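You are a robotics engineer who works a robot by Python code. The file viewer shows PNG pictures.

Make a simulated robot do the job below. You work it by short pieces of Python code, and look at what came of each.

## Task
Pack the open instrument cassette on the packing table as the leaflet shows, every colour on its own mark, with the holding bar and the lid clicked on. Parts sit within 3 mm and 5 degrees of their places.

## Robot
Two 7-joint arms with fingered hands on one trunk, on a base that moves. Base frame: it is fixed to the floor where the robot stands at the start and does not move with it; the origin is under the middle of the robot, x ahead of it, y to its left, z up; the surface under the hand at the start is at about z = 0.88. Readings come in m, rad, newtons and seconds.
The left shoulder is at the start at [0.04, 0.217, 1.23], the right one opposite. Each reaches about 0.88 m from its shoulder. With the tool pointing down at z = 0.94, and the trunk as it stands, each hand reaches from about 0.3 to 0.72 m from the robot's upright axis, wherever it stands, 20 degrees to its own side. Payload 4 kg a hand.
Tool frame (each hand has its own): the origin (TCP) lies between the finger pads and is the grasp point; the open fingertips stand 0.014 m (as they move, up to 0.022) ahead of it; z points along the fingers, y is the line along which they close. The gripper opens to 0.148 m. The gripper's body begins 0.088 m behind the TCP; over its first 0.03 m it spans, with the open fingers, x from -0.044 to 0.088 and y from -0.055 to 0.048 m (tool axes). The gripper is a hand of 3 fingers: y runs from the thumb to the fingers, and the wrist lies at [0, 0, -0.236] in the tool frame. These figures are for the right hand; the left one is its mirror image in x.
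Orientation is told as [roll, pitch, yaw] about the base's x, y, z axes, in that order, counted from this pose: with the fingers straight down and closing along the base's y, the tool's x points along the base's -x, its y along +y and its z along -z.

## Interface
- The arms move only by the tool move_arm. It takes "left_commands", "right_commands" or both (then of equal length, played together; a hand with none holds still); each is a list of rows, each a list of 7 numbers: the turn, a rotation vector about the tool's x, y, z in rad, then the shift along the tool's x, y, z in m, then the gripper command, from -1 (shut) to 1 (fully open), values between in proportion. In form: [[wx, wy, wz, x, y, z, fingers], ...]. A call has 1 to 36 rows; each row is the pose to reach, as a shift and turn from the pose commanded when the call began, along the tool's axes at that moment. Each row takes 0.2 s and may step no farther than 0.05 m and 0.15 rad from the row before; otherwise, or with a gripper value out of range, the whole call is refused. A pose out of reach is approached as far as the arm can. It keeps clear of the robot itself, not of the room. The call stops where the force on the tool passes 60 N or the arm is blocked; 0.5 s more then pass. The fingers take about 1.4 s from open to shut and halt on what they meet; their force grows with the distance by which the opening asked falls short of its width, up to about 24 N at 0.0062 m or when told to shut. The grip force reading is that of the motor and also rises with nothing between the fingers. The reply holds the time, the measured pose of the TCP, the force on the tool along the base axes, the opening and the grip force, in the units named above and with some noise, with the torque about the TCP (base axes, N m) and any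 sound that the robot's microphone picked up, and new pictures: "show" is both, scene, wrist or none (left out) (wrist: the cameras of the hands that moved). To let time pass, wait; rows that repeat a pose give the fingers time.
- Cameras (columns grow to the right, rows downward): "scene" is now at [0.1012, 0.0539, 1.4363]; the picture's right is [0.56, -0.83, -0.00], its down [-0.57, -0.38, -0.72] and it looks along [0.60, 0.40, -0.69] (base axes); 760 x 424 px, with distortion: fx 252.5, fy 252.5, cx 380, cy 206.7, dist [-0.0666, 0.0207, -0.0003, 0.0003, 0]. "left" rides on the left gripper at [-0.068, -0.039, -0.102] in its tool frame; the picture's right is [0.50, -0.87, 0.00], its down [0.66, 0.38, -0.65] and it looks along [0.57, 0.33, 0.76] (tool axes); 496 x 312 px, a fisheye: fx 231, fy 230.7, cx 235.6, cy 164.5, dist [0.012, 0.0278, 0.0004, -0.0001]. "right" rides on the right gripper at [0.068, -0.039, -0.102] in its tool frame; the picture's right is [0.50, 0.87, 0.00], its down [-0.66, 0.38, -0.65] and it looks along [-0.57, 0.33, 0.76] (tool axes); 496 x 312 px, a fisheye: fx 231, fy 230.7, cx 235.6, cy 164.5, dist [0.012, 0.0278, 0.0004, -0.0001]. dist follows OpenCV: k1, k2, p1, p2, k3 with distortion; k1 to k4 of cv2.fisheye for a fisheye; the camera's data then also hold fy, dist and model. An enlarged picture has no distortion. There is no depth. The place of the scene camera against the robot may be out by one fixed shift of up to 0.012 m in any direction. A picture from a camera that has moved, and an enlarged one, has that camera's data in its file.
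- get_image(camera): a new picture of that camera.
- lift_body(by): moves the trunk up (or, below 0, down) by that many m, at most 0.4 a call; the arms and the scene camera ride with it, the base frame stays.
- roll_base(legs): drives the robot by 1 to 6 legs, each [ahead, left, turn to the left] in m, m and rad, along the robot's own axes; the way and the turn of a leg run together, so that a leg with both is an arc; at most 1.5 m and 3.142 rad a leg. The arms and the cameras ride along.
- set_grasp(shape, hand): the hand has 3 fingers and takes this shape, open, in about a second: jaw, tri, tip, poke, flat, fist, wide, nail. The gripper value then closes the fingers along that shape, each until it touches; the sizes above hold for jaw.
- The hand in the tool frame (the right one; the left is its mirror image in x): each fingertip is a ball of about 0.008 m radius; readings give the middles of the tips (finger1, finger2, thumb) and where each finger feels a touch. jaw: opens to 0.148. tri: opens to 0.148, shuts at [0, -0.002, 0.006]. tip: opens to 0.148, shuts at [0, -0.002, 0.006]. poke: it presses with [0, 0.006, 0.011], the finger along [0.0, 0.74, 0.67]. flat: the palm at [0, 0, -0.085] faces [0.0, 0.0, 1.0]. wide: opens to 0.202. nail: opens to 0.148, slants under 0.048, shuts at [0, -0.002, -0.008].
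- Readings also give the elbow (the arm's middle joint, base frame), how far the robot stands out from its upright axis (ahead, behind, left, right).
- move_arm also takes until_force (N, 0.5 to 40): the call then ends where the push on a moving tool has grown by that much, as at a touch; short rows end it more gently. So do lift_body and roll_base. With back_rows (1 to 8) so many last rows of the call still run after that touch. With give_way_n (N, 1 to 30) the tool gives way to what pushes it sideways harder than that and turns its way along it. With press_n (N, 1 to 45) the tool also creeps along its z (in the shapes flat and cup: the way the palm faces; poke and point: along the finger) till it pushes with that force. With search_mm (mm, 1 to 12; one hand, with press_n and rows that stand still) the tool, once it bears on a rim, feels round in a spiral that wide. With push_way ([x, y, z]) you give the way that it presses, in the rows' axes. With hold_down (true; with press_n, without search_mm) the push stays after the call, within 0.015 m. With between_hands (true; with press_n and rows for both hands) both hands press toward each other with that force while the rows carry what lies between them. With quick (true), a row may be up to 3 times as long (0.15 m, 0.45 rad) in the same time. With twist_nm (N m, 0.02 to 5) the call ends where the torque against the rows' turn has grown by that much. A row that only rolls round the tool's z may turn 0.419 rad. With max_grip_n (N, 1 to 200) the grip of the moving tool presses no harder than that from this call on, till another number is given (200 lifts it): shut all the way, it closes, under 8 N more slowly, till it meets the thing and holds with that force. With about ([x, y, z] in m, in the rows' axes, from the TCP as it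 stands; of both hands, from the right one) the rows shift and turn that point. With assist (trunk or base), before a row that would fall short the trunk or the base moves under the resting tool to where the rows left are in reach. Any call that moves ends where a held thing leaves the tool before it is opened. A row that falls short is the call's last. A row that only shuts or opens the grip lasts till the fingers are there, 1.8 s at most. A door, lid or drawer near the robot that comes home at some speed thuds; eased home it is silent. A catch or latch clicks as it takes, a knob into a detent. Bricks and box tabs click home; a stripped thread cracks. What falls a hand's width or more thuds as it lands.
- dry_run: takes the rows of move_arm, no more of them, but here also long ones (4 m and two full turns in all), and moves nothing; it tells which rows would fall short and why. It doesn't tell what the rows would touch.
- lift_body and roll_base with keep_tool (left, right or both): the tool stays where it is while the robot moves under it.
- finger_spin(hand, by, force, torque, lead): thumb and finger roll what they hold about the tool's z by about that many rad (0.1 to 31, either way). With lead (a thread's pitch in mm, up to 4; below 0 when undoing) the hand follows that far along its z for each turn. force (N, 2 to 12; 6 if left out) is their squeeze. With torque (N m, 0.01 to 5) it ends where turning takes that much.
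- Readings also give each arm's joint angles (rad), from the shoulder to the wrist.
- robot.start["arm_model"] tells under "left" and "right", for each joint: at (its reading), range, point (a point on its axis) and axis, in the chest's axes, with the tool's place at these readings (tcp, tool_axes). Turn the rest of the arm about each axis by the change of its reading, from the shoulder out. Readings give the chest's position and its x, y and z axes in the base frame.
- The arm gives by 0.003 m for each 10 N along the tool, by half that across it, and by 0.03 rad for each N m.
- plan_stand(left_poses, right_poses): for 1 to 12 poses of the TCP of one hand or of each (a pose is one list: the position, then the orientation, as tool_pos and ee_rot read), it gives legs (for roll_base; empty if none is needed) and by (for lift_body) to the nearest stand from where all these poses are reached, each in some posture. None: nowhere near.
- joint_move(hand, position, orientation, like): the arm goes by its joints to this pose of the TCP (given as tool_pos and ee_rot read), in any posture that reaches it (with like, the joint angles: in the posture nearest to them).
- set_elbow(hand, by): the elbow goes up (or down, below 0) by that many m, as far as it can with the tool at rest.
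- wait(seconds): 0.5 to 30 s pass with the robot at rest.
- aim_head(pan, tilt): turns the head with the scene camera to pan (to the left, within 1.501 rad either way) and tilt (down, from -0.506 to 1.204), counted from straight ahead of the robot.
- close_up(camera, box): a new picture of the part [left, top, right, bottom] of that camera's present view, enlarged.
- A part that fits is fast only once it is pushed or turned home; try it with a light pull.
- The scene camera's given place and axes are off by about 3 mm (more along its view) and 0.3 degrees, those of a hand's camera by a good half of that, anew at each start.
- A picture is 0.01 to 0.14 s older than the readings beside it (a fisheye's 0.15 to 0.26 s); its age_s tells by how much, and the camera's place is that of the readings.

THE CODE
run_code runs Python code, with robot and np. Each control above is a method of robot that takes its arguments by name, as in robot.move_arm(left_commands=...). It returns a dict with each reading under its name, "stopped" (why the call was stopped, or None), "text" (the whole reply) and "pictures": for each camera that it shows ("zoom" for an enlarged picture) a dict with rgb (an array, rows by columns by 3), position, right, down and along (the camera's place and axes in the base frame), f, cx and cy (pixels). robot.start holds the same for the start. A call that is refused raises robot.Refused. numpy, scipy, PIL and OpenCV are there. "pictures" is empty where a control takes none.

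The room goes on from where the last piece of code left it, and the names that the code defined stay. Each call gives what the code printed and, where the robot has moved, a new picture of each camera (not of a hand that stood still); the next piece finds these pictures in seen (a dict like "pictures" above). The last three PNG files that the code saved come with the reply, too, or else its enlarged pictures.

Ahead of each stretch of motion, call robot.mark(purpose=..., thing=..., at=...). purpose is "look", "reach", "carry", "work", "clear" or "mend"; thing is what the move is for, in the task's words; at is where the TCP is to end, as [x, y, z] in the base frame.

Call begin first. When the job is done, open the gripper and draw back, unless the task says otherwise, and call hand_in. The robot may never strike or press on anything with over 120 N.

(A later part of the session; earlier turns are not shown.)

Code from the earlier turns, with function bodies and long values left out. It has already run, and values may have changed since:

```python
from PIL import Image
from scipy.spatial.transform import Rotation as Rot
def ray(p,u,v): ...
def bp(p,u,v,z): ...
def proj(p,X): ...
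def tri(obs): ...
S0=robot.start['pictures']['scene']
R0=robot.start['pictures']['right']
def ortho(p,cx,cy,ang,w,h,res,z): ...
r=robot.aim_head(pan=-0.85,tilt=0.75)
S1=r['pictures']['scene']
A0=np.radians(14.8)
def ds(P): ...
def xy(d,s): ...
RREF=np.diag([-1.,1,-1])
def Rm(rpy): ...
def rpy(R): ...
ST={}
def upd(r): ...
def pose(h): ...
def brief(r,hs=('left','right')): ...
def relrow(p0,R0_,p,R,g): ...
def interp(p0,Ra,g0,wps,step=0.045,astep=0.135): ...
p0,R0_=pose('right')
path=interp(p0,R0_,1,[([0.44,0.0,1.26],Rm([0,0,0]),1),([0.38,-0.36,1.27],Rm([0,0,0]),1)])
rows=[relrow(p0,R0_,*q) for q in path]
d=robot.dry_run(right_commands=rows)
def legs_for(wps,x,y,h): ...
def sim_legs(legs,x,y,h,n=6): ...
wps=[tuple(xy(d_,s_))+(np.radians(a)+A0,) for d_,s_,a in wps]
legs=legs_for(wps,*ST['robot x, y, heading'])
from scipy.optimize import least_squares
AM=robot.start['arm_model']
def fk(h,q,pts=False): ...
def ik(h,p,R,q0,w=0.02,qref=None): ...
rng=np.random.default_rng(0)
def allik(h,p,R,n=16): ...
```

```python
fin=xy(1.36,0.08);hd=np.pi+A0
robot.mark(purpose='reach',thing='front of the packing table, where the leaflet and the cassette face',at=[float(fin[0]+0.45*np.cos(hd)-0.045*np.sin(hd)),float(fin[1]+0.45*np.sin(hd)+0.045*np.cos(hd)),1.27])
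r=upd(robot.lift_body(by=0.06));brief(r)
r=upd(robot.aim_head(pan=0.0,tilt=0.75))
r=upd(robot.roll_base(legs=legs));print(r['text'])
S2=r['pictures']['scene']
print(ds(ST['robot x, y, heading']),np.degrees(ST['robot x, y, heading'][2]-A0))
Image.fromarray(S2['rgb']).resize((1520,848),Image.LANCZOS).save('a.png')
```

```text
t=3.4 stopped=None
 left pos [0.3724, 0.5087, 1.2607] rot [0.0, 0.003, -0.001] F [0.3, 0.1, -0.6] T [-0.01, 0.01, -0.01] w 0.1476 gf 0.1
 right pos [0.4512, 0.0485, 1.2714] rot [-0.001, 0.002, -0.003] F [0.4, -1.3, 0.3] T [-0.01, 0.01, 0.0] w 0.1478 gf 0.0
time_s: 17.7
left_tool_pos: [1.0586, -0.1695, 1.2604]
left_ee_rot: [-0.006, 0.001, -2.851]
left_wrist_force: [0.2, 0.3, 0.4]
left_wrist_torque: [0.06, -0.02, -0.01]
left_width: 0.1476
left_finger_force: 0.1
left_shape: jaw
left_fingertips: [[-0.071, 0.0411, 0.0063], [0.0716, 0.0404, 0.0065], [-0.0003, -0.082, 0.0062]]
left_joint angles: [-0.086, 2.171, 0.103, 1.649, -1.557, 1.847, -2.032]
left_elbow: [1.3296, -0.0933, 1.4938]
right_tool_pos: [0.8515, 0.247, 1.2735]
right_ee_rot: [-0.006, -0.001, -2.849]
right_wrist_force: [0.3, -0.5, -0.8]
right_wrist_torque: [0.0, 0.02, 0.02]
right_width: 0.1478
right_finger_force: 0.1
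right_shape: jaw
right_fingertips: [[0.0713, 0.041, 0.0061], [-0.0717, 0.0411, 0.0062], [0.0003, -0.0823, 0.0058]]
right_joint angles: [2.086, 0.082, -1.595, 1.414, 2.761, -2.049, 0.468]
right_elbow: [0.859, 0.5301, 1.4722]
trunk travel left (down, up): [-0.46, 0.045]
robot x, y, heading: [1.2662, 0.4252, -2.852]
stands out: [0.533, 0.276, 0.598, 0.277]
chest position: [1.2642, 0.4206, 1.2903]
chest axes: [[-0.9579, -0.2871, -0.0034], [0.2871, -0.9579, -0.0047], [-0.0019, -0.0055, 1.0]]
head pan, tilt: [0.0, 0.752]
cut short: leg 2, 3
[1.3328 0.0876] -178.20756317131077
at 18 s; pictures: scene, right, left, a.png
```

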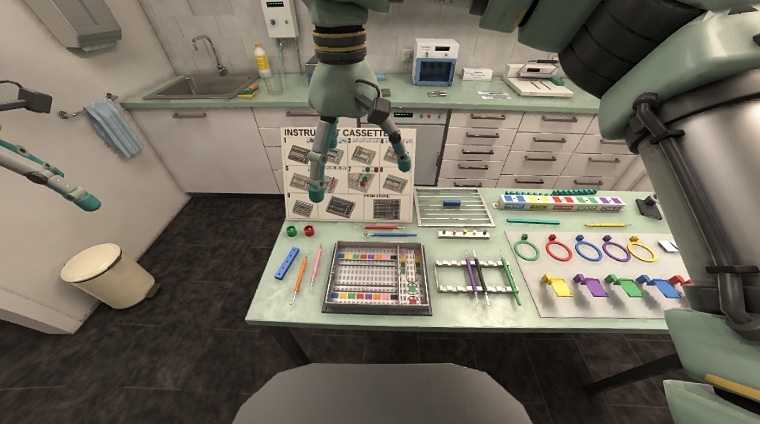

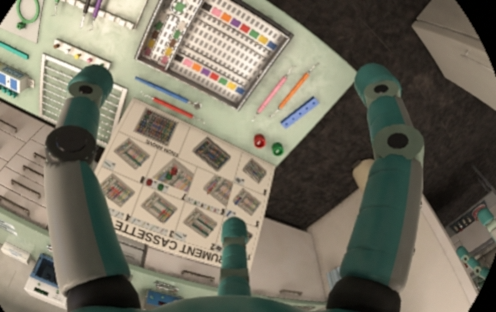

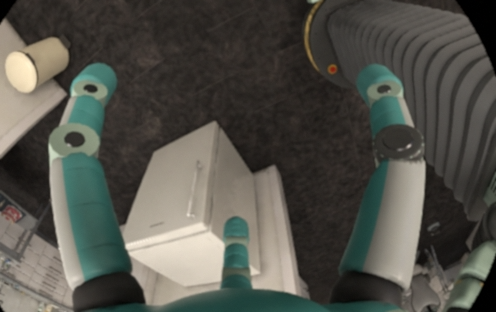

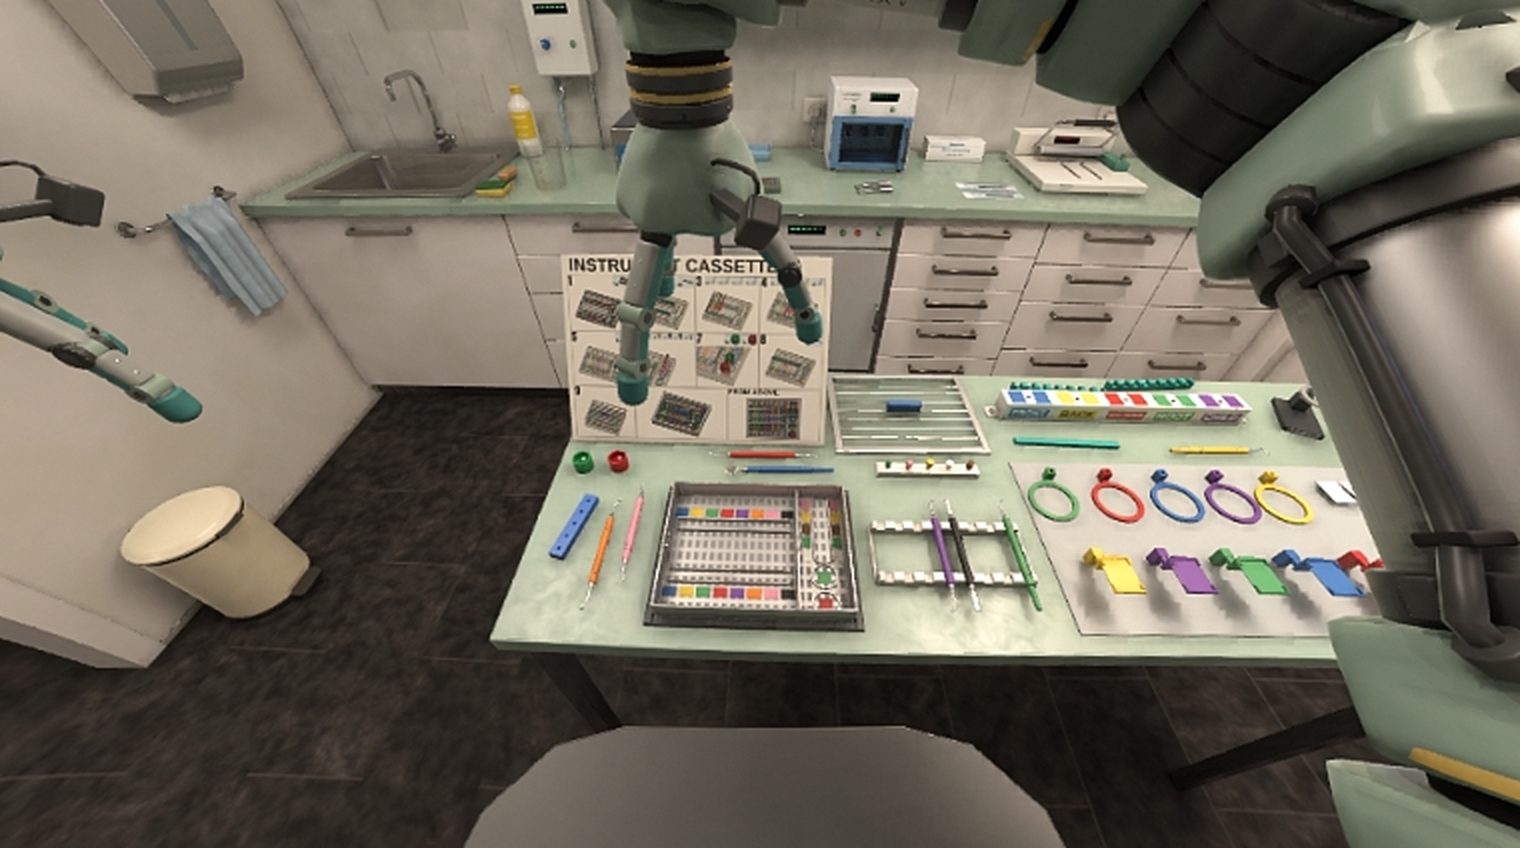

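```python
def zoom(cam,box,name=None,scale=1):
    r=robot.close_up(camera=cam,box=[int(b) for b in box]);z=r['pictures']['zoom']
    if name:
        im=Image.fromarray(z['rgb'])
        if scale!=1: im=im.resize((int(im.width*scale),int(im.height*scale)),Image.LANCZOS)
        im.save(name)
    return z
z=zoom('scene',[275,122,425,228],'a.png',2)
z=zoom('right',[95,95,285,285],'b.png',2)
Image.fromarray(z['rgb'][::-1,::-1]).resize((1200,1200),Image.LANCZOS).save('b.png')
z=zoom('scene',[315,232,445,322],'c.png',2)
```

```text
at 18 s; pictures: a.png, b.png, c.png
```

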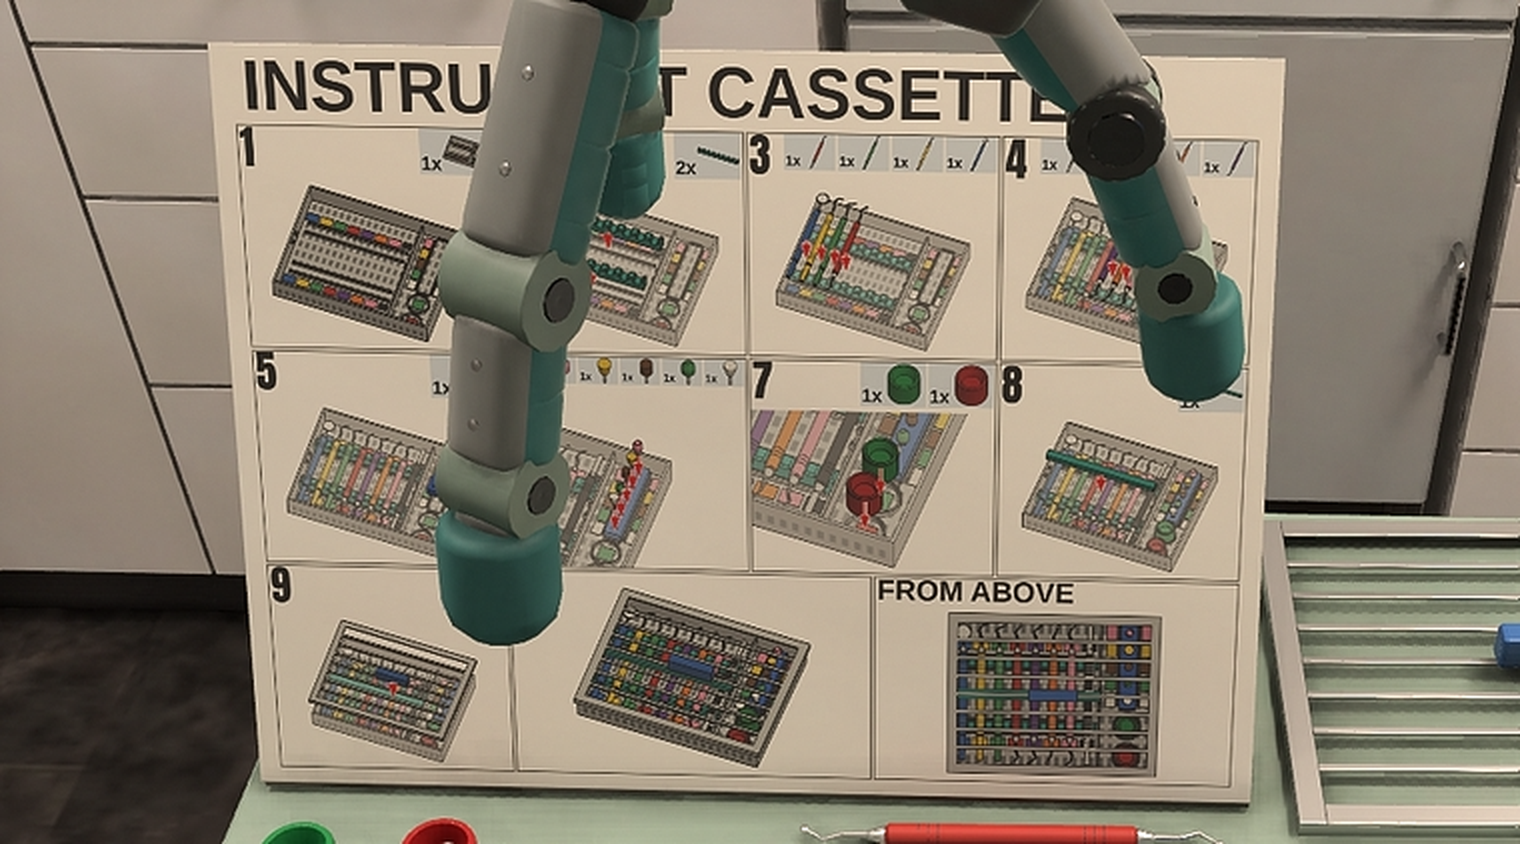

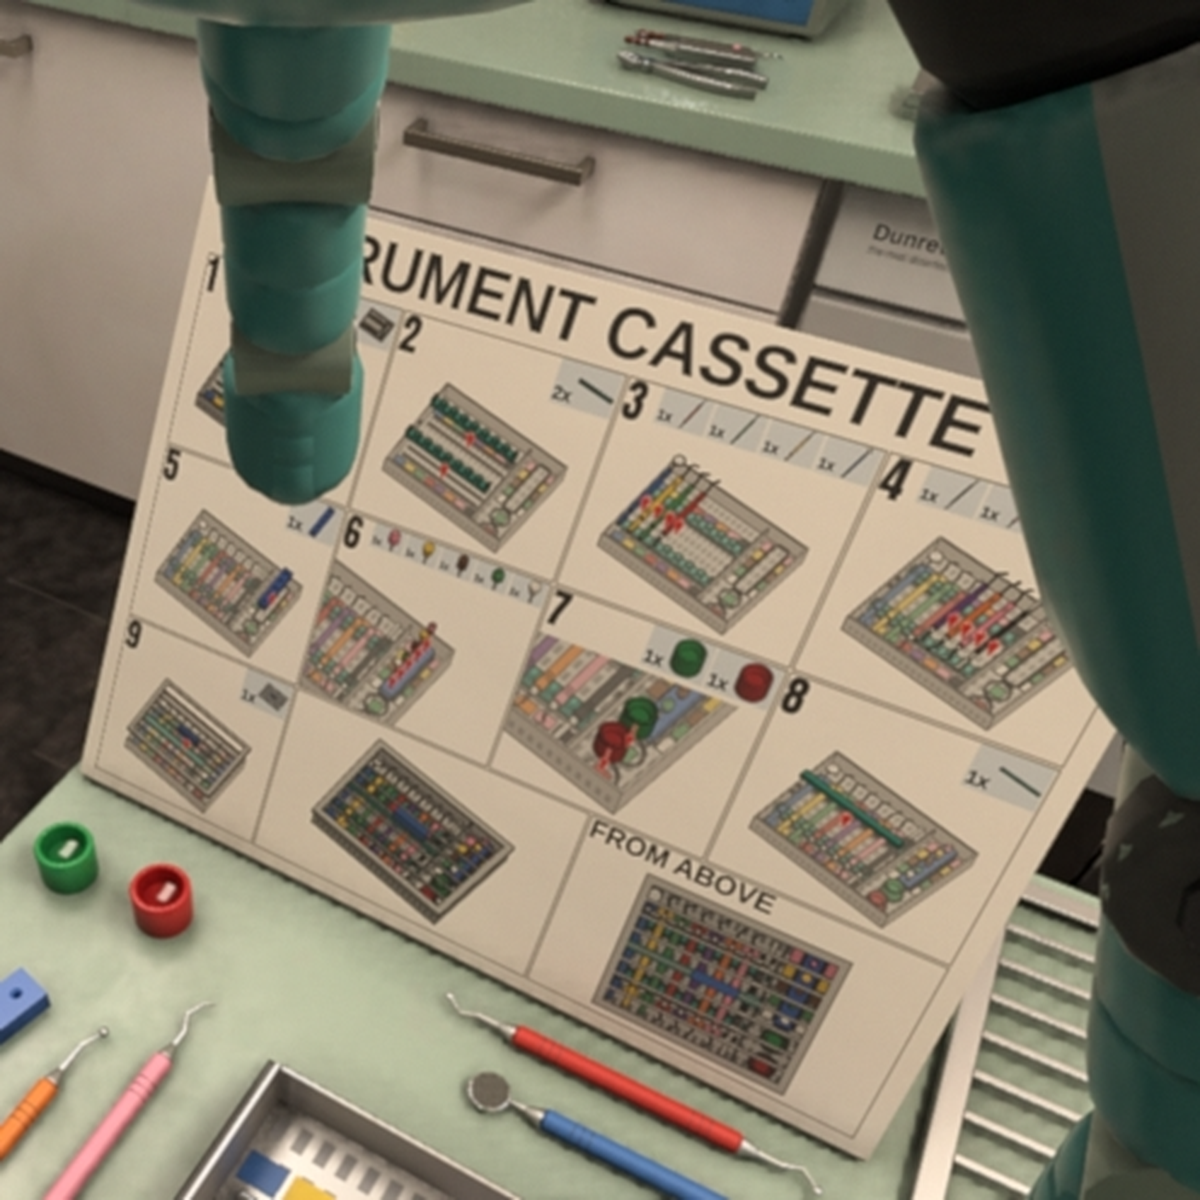

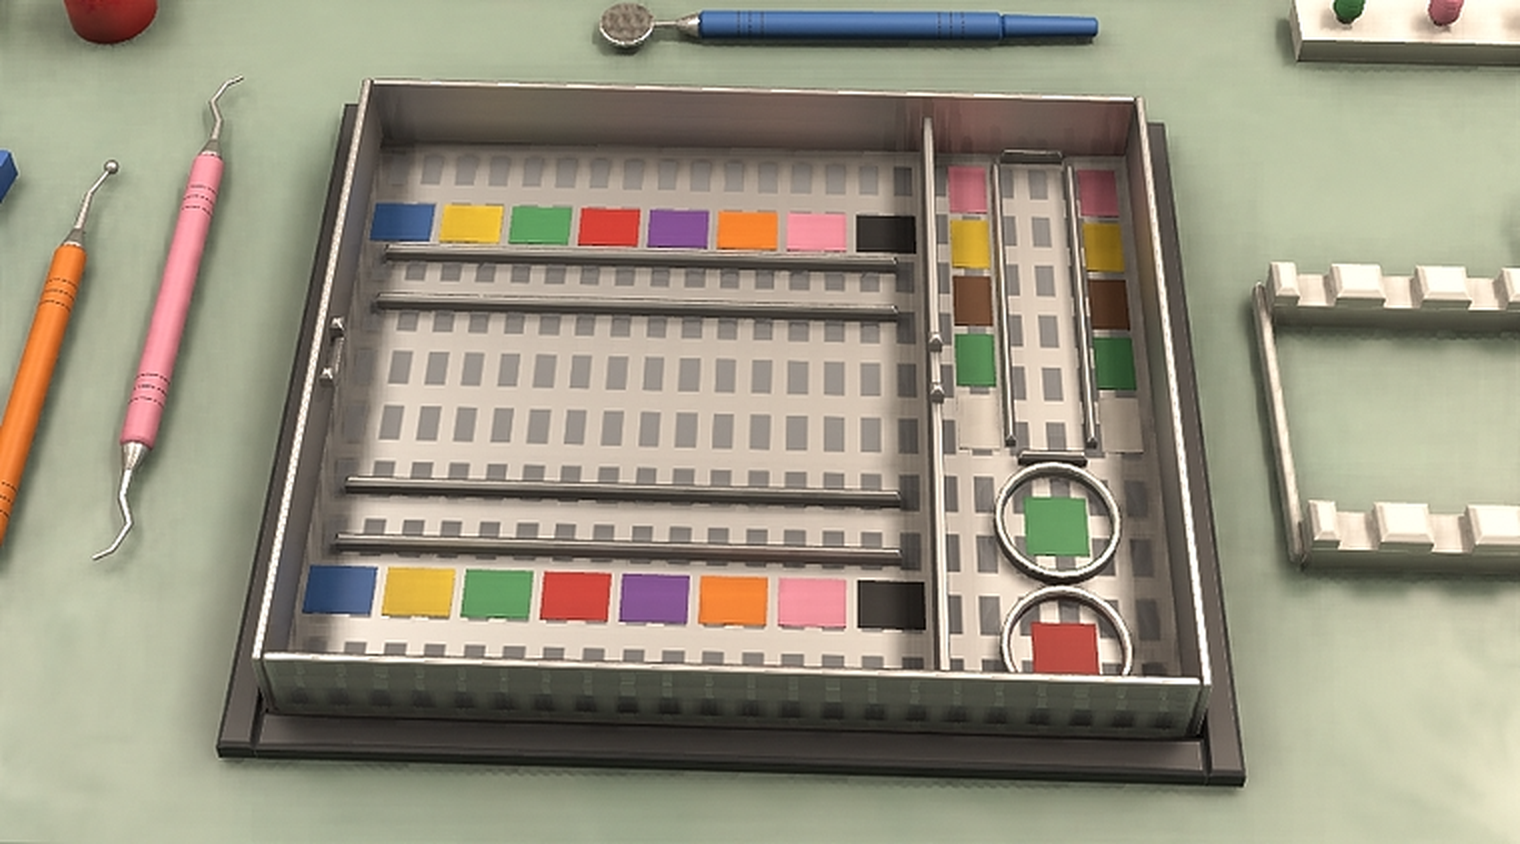

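```python
import time
z=zoom('scene',[358,192,410,222],'a.png',2)
z=zoom('scene',[340,133,392,167],'b.png',2)
z=zoom('scene',[318,192,366,222],'c.png',2)
```

```text
at 18 s; pictures: a.png, b.png, c.png
```

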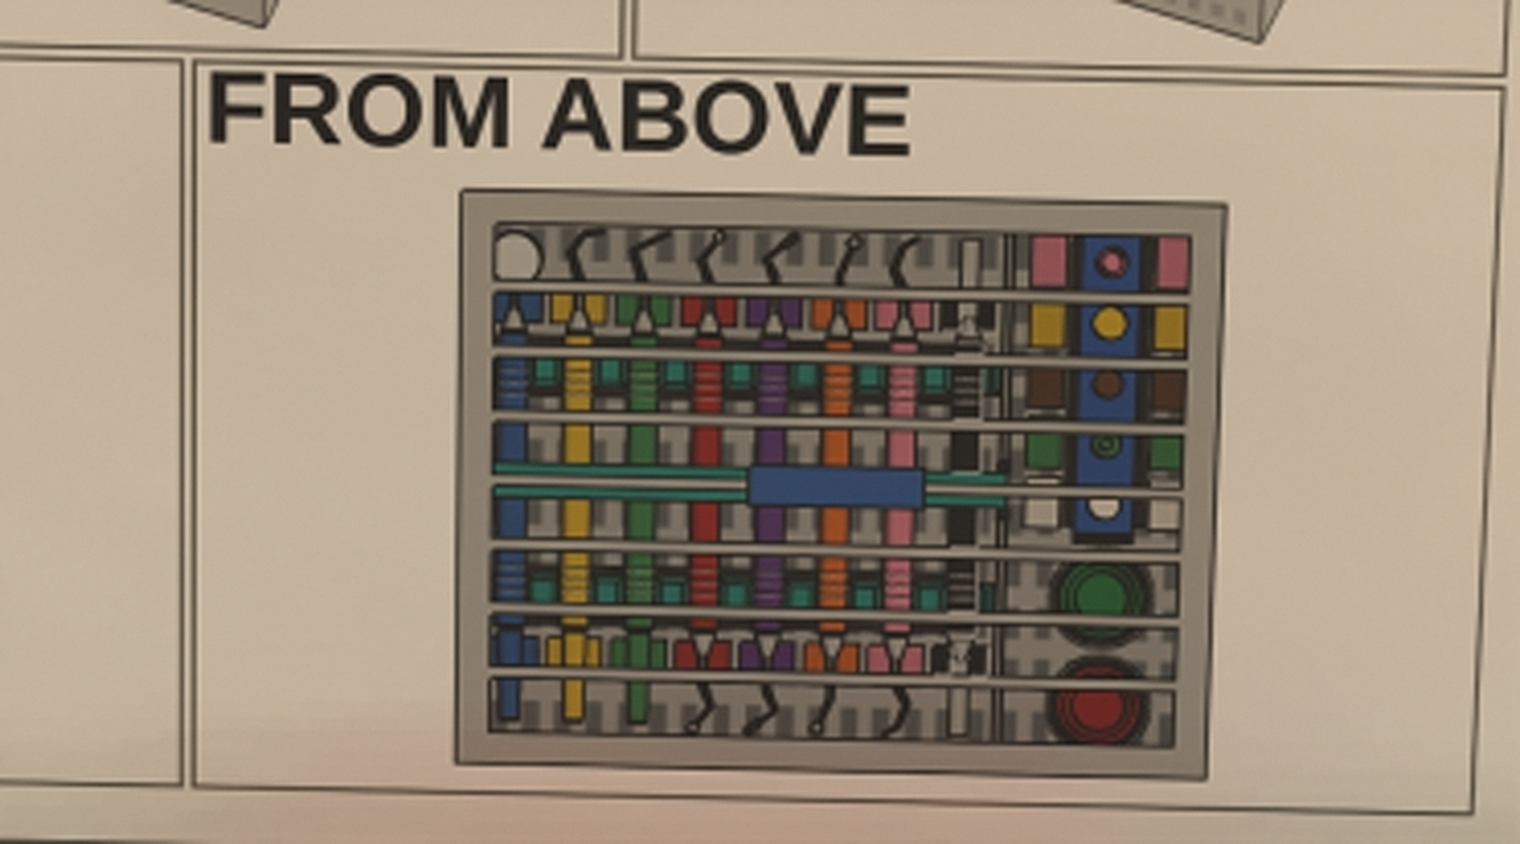

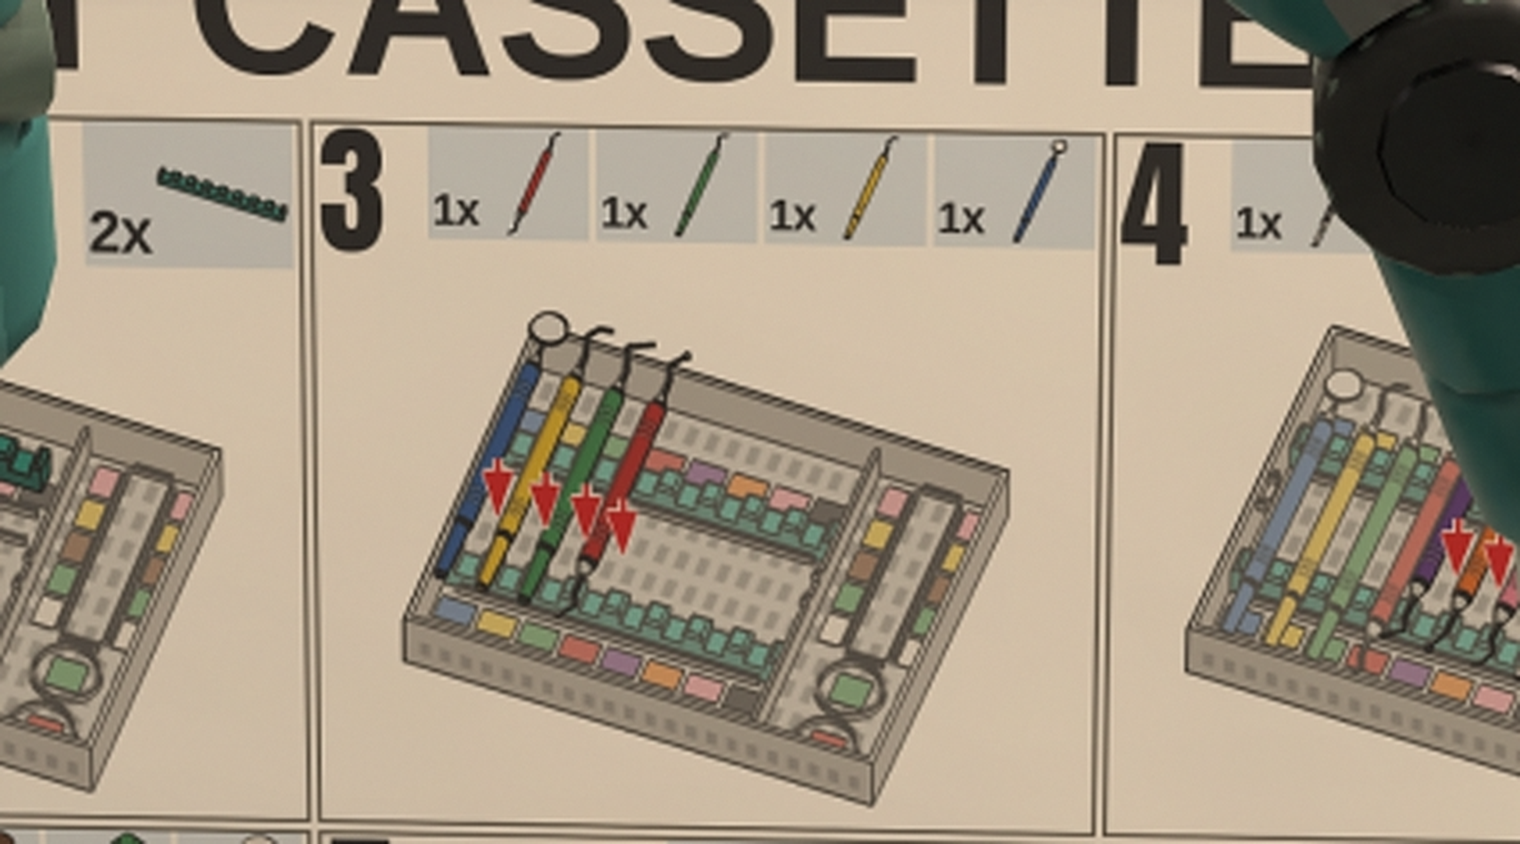

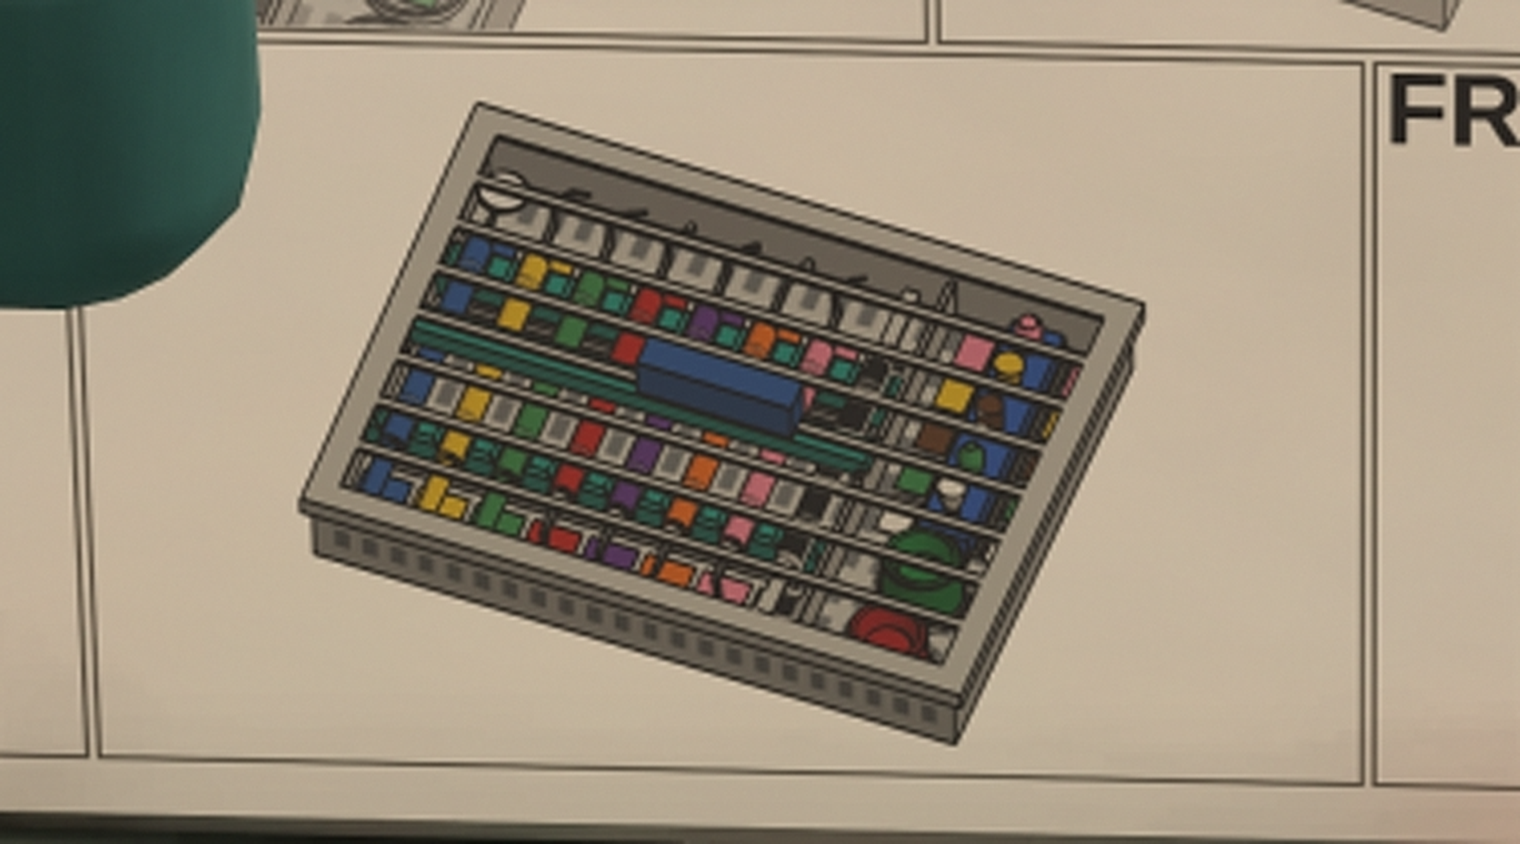

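```python
z=zoom('scene',[495,180,640,240],'a.png',2)
z=zoom('scene',[408,182,528,312],'b.png',2)
z=zoom('scene',[268,215,428,312],'c.png',2)
```

```text
at 18 s; pictures: a.png, b.png, c.png
```

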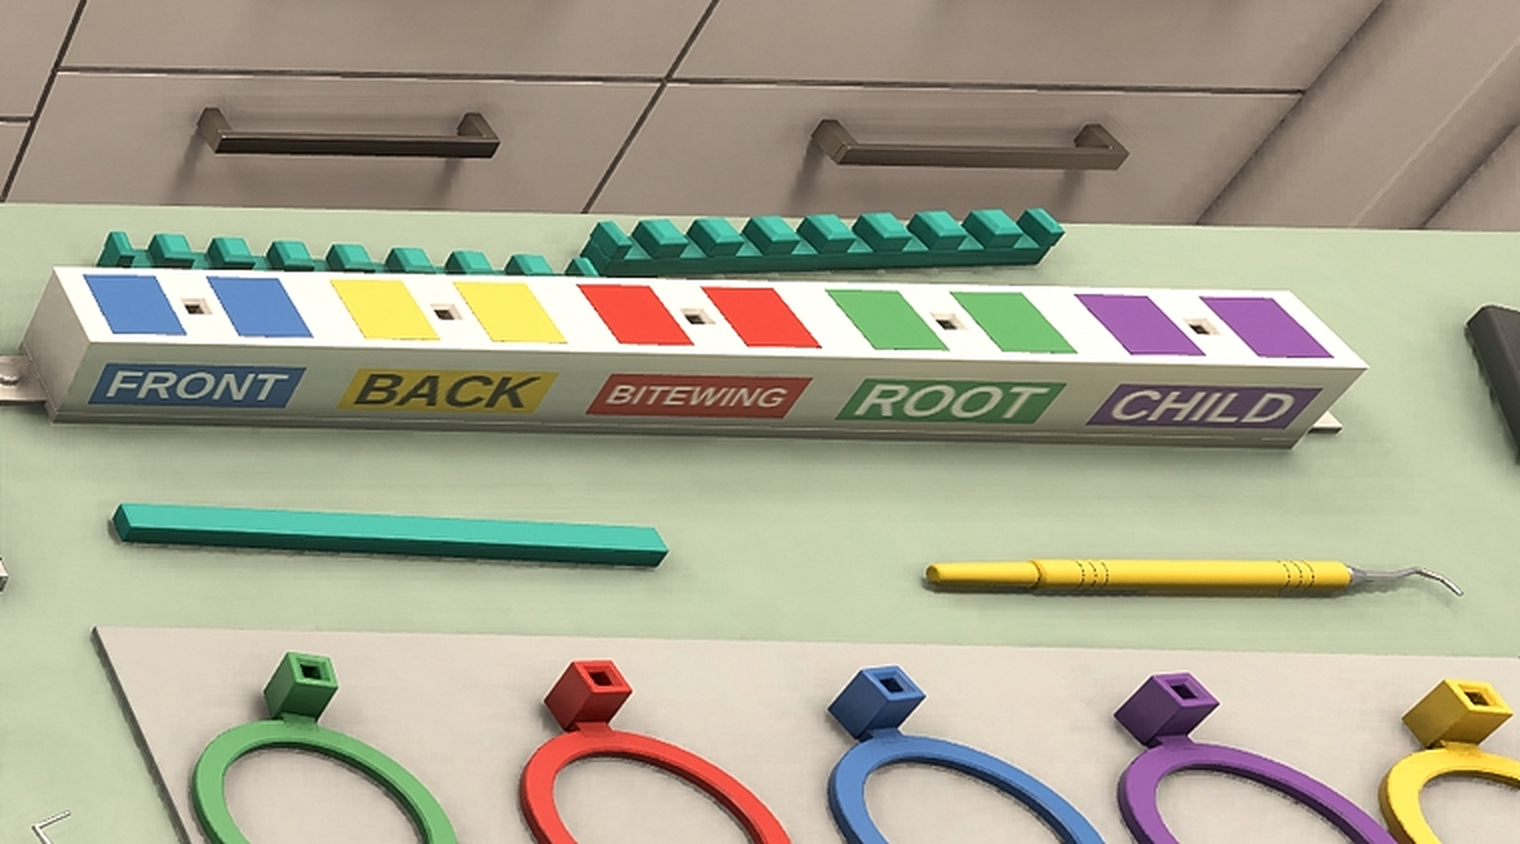

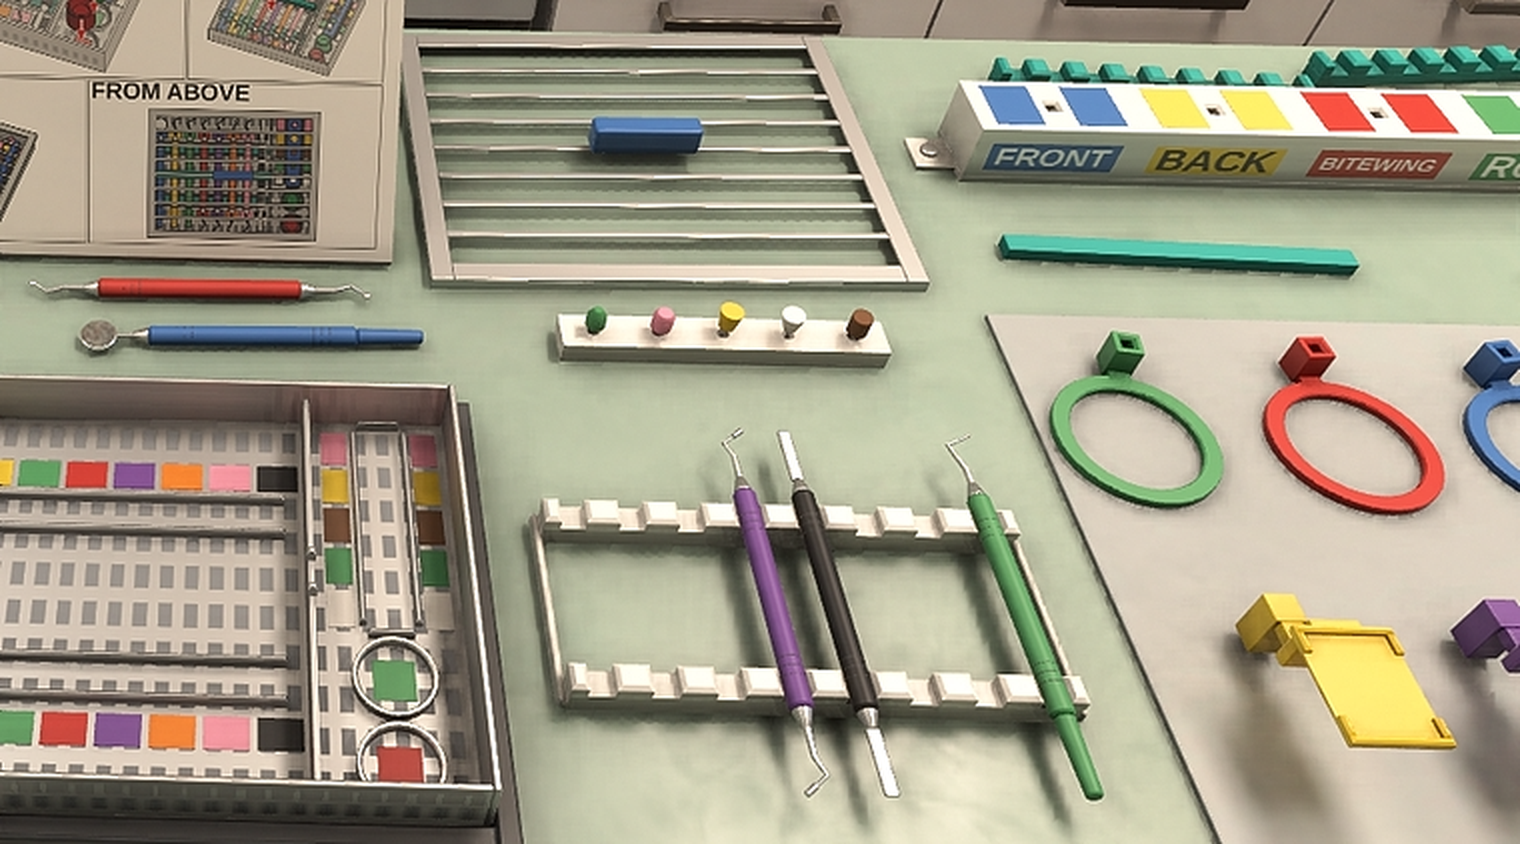

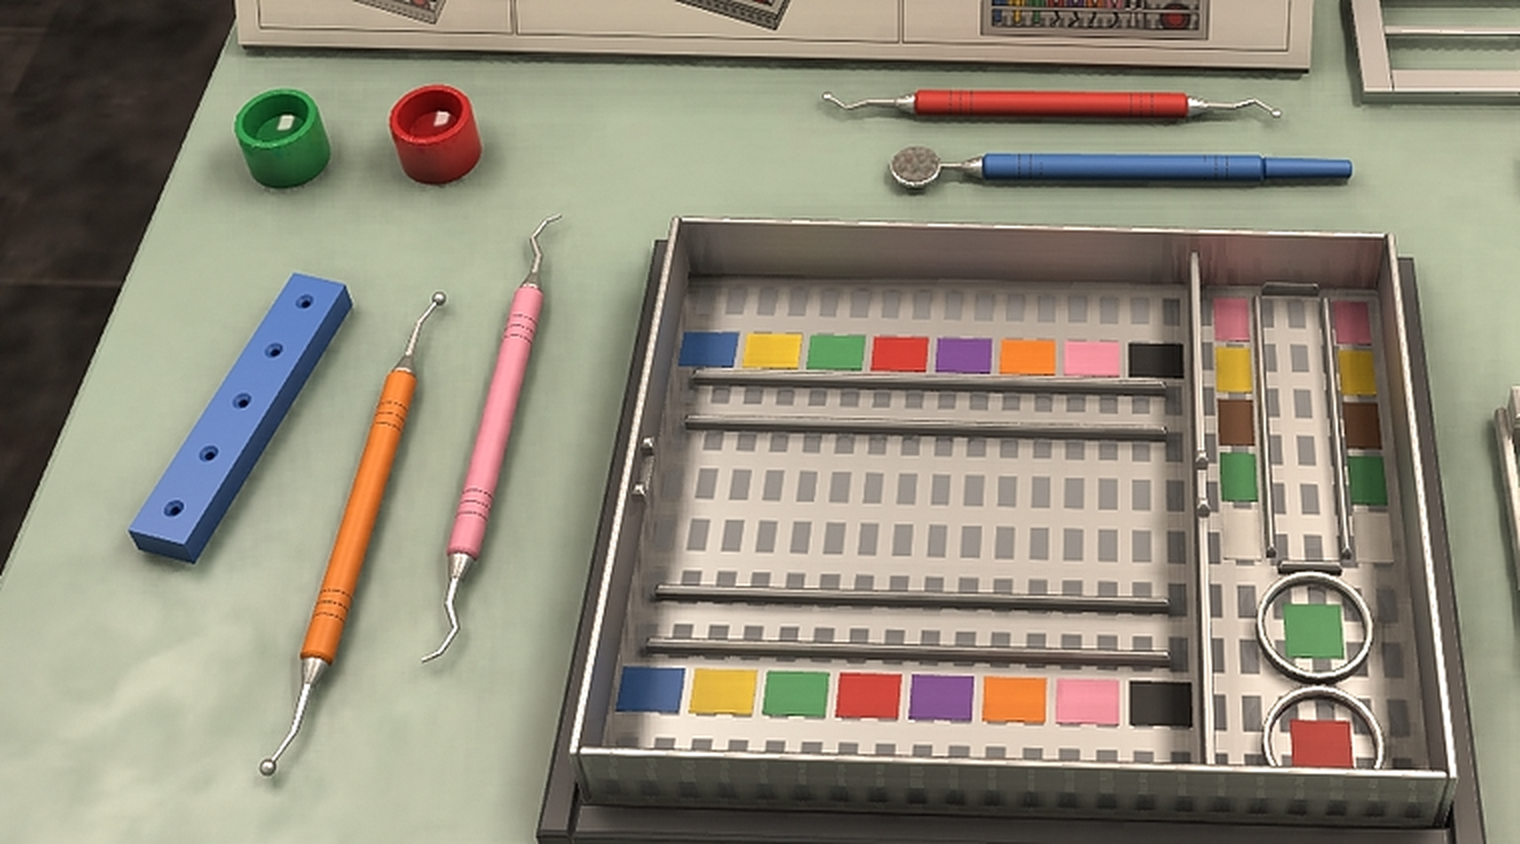

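```python
Zc=zoom('scene',[315,232,445,322],'a.png',2)
Zr=zoom('right',[125,0,305,120],'b.png',2.5)
print({a:b for a,b in Zc.items() if a!='rgb'},Zc['rgb'].shape)
print({a:b for a,b in Zr.items() if a!='rgb'},Zr['rgb'].shape)
print(ds(bp(S2,492/2,640/2,0.88)))
```

```text
{'position': array([1.1578, 0.3869, 1.498 ]), 'right': array([-0.2872,  0.9579,  0.0047]), 'down': array([ 0.6556,  0.2001, -0.7281]), 'along': array([-0.6984, -0.206 , -0.6855]), 'f': 1155.7, 'cx': 380.1, 'cy': -115.8, 'age_s': 0.04} (422, 760, 3)
{'position': array([0.9032, 0.3045, 1.3765]), 'right': array([ 0.7274, -0.6862, -0.0053]), 'down': array([-0.5179, -0.554 ,  0.6518]), 'along': array([-0.4502, -0.4713, -0.7584]), 'f': 499.9, 'cx': 310.9, 'cy': 528.4, 'age_s': 0.212} (496, 496, 3)
[ 0.9812 -0.2566]
at 18 s; pictures: a.png, b.png
```

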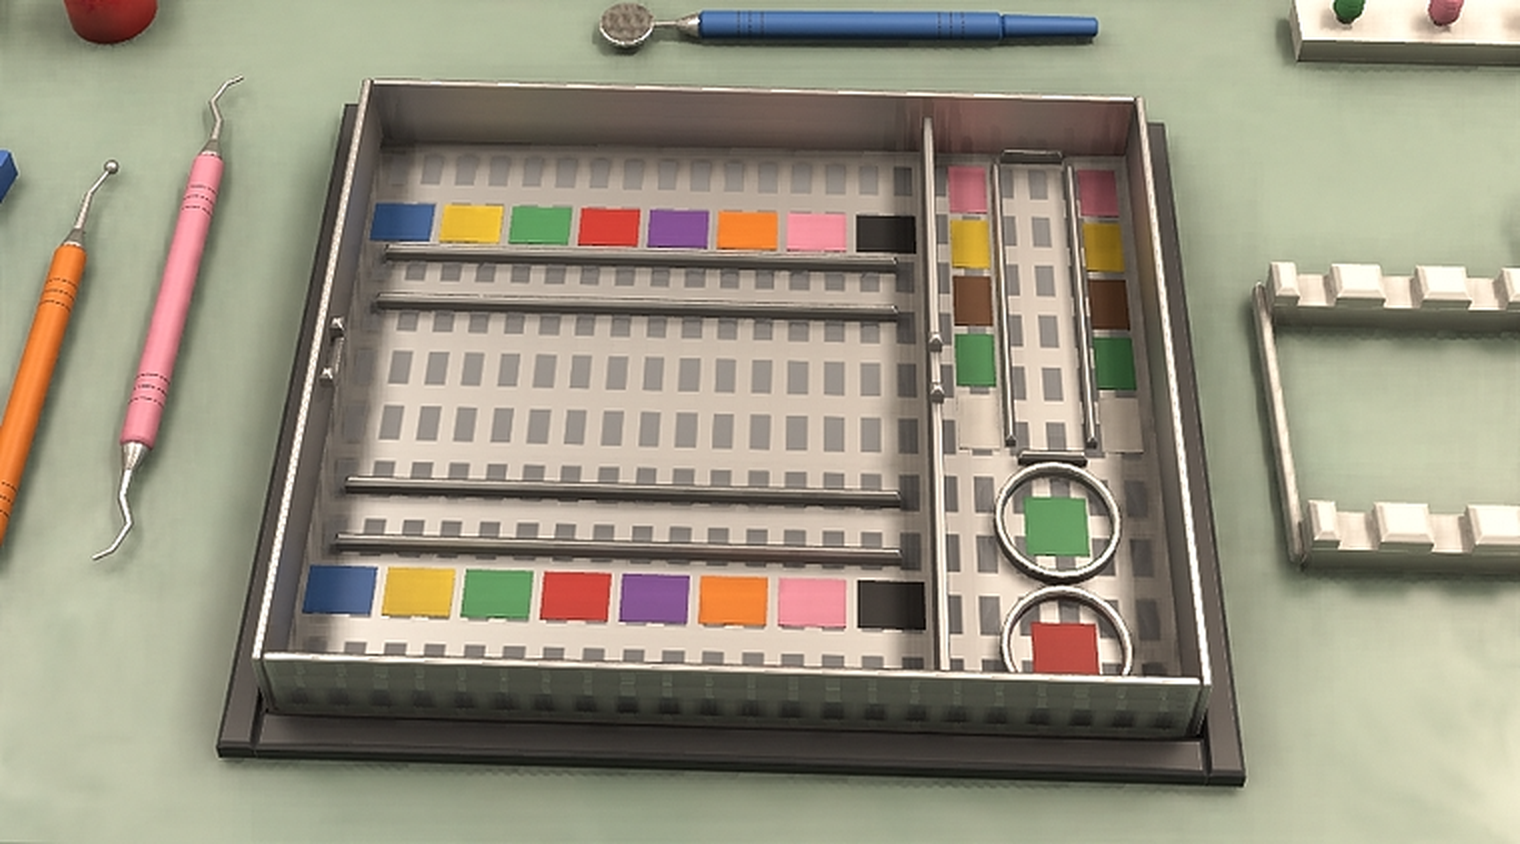

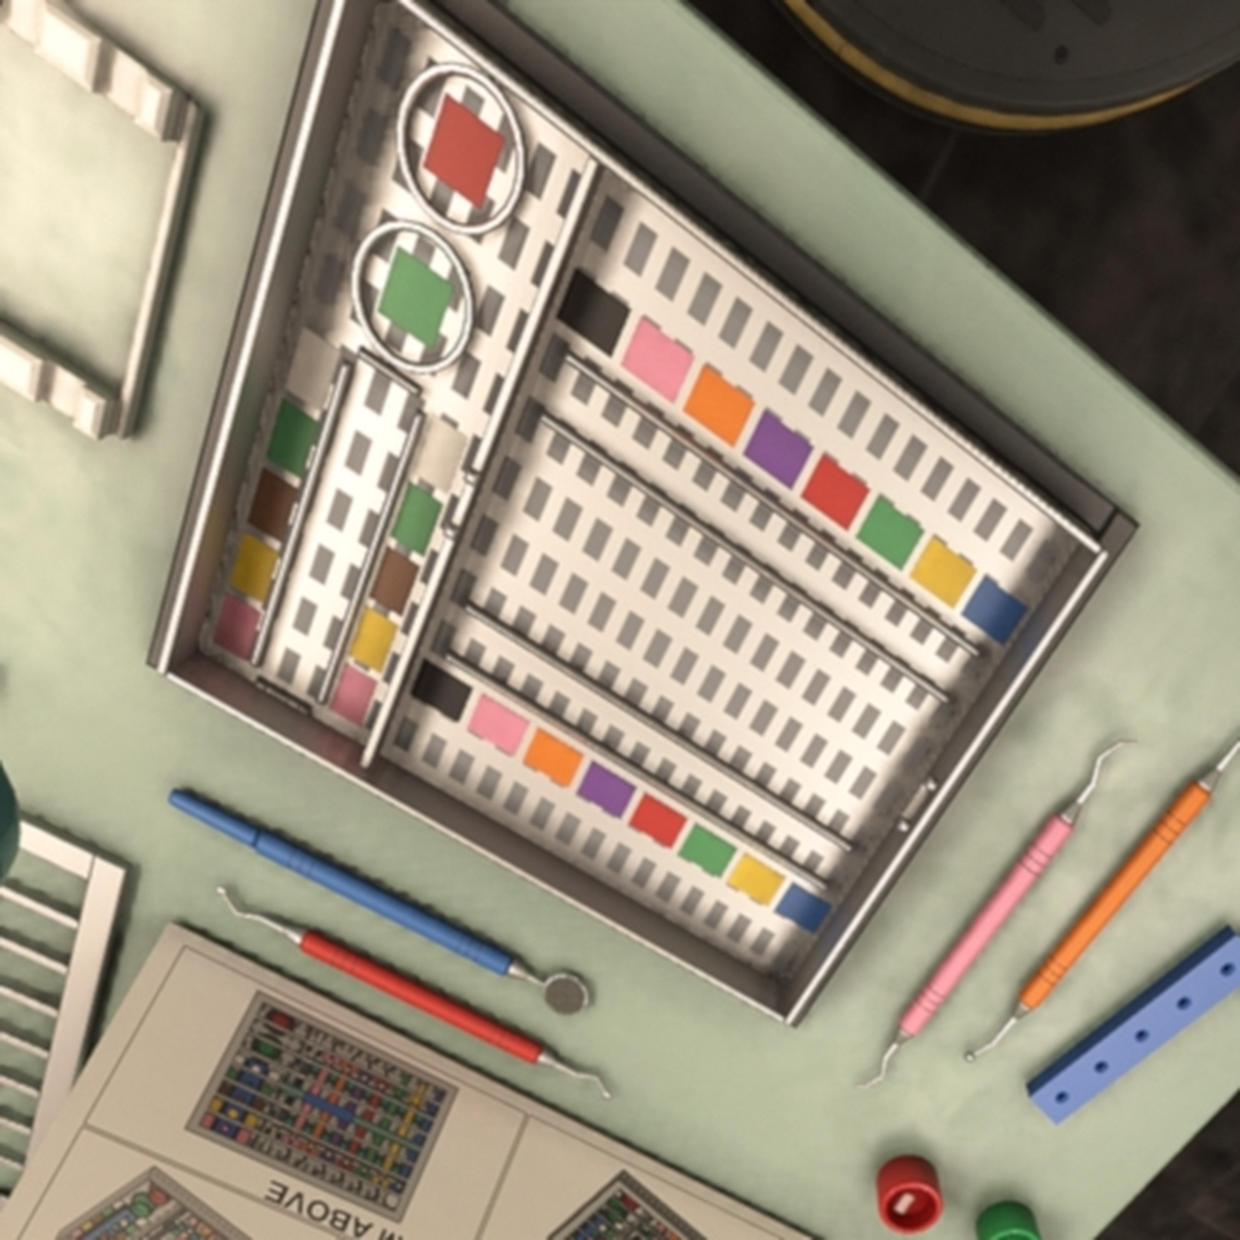

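```python
def T2(a,b,n=''):
    X,e=tri([(Zc,a[0]/2,a[1]/2),(Zr,b[0]/2.5,b[1]/2.5)]);print(n,X,e,ds(X));return X
pairs=dict(nblue=((341,590),(994,609)),nyel=((418,592),(943,571)),nred=((576,596),(835,492)),nblack=((891,605),(592,312)),fblue=((404,222),(802,907)),fred=((609,227),(657,820)),fblack=((885,233),(441,690)),cupg=((1056,526),(415,296)),
 rimNL=((257,655),(1104,551)),rimFL=((366,82),(794,1024)),rimFR=((1140,99),(163,671)),trayNL=((218,748),(1138,524)),mirror=((626,24),(566,993)),ball=((111,167),(970,1056)),bluetail=((1098,27),(171,797)),
 divF=((927,119),(367,766)),peg1=((936,338),(450,532)),peg2=((937,391),(472,476)),pegL1=((337,322),(904,826)),pegL2=((327,373),(930,785)),g1=((387,249),(826,889)),g2=((378,299),(850,847)),g3=((347,481),(946,697)),g4=((336,539),(976,652)),g1r=((896,262),(447,656)),g4r=((900,552),(567,357)))
PX={k:T2(a,b,k) for k,(a,b) in pairs.items()}
```

```text
nblue [0.8905 0.1863 0.8864] [0.0009, 0.0009] [ 0.9085 -0.0473]
nyel [0.8848 0.2073 0.8863] [0.0007, 0.0007] [ 0.9084 -0.0256]
nred [0.8728 0.2496 0.8856] [0.001, 0.001] [0.9076 0.0184]
nblack [0.8493 0.3349 0.8844] [0.0007, 0.0007] [0.9067 0.1069]
fblue [0.7702 0.1539 0.8863] [0.001, 0.001] [ 0.7839 -0.0479]
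fred [0.7523 0.217  0.8851] [0.0009, 0.0009] [0.7828 0.0177]
fblack [0.7288 0.3021 0.8847] [0.0008, 0.0008] [0.7818 0.1059]
cupg [0.813  0.3744 0.8853] [0.0007, 0.0007] [0.8817 0.1543]
rimNL [0.9264 0.1828 0.9166] [0.0008, 0.0008] [ 0.9424 -0.06  ]
rimFL [0.7441 0.132  0.9187] [0.0022, 0.0022] [ 0.7531 -0.0624]
rimFR [0.6737 0.3711 0.9111] [0.0012, 0.0012] [0.7461 0.1867]
trayNL [0.9406 0.1734 0.8859] [0.0008, 0.0008] [ 0.9537 -0.0727]
mirror [0.6728 0.1951 0.8878] [0.0011, 0.0011] [0.7004 0.0168]
ball [0.7792 0.0557 0.8889] [0.0008, 0.0008] [ 0.7676 -0.1452]
bluetail [0.6189 0.3508 0.8781] [0.001, 0.001] [0.6879 0.1811]
divF [0.6945 0.3058 0.9023] [0.0015, 0.0015] [0.7496 0.1183]
peg1 [0.777  0.3288 0.908 ] [0.001, 0.001] [0.8352 0.1194]
peg2 [0.7942 0.3332 0.908 ] [0.001, 0.001] [0.8529 0.1193]
pegL1 [0.8248 0.1586 0.9115] [0.001, 0.001] [ 0.8379 -0.0573]
pegL2 [0.8406 0.1627 0.91  ] [0.0008, 0.0008] [ 0.8542 -0.0575]
g1 [0.7827 0.1537 0.8887] [0.0011, 0.0011] [ 0.796  -0.0514]
g2 [0.8006 0.159  0.8888] [0.0005, 0.0005] [ 0.8147 -0.0507]
g3 [0.8613 0.1763 0.8911] [0.0004, 0.0004] [ 0.8778 -0.0496]
g4 [0.8779 0.18   0.8892] [0.0004, 0.0004] [ 0.8948 -0.0502]
g1r [0.7398 0.3079 0.8863] [0.0013, 0.0013] [0.7939 0.1087]
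g4r [0.8358 0.3333 0.8889] [0.0012, 0.0012] [0.8932 0.1088]
at 18 s; pictures: none, as the robot has not moved
```

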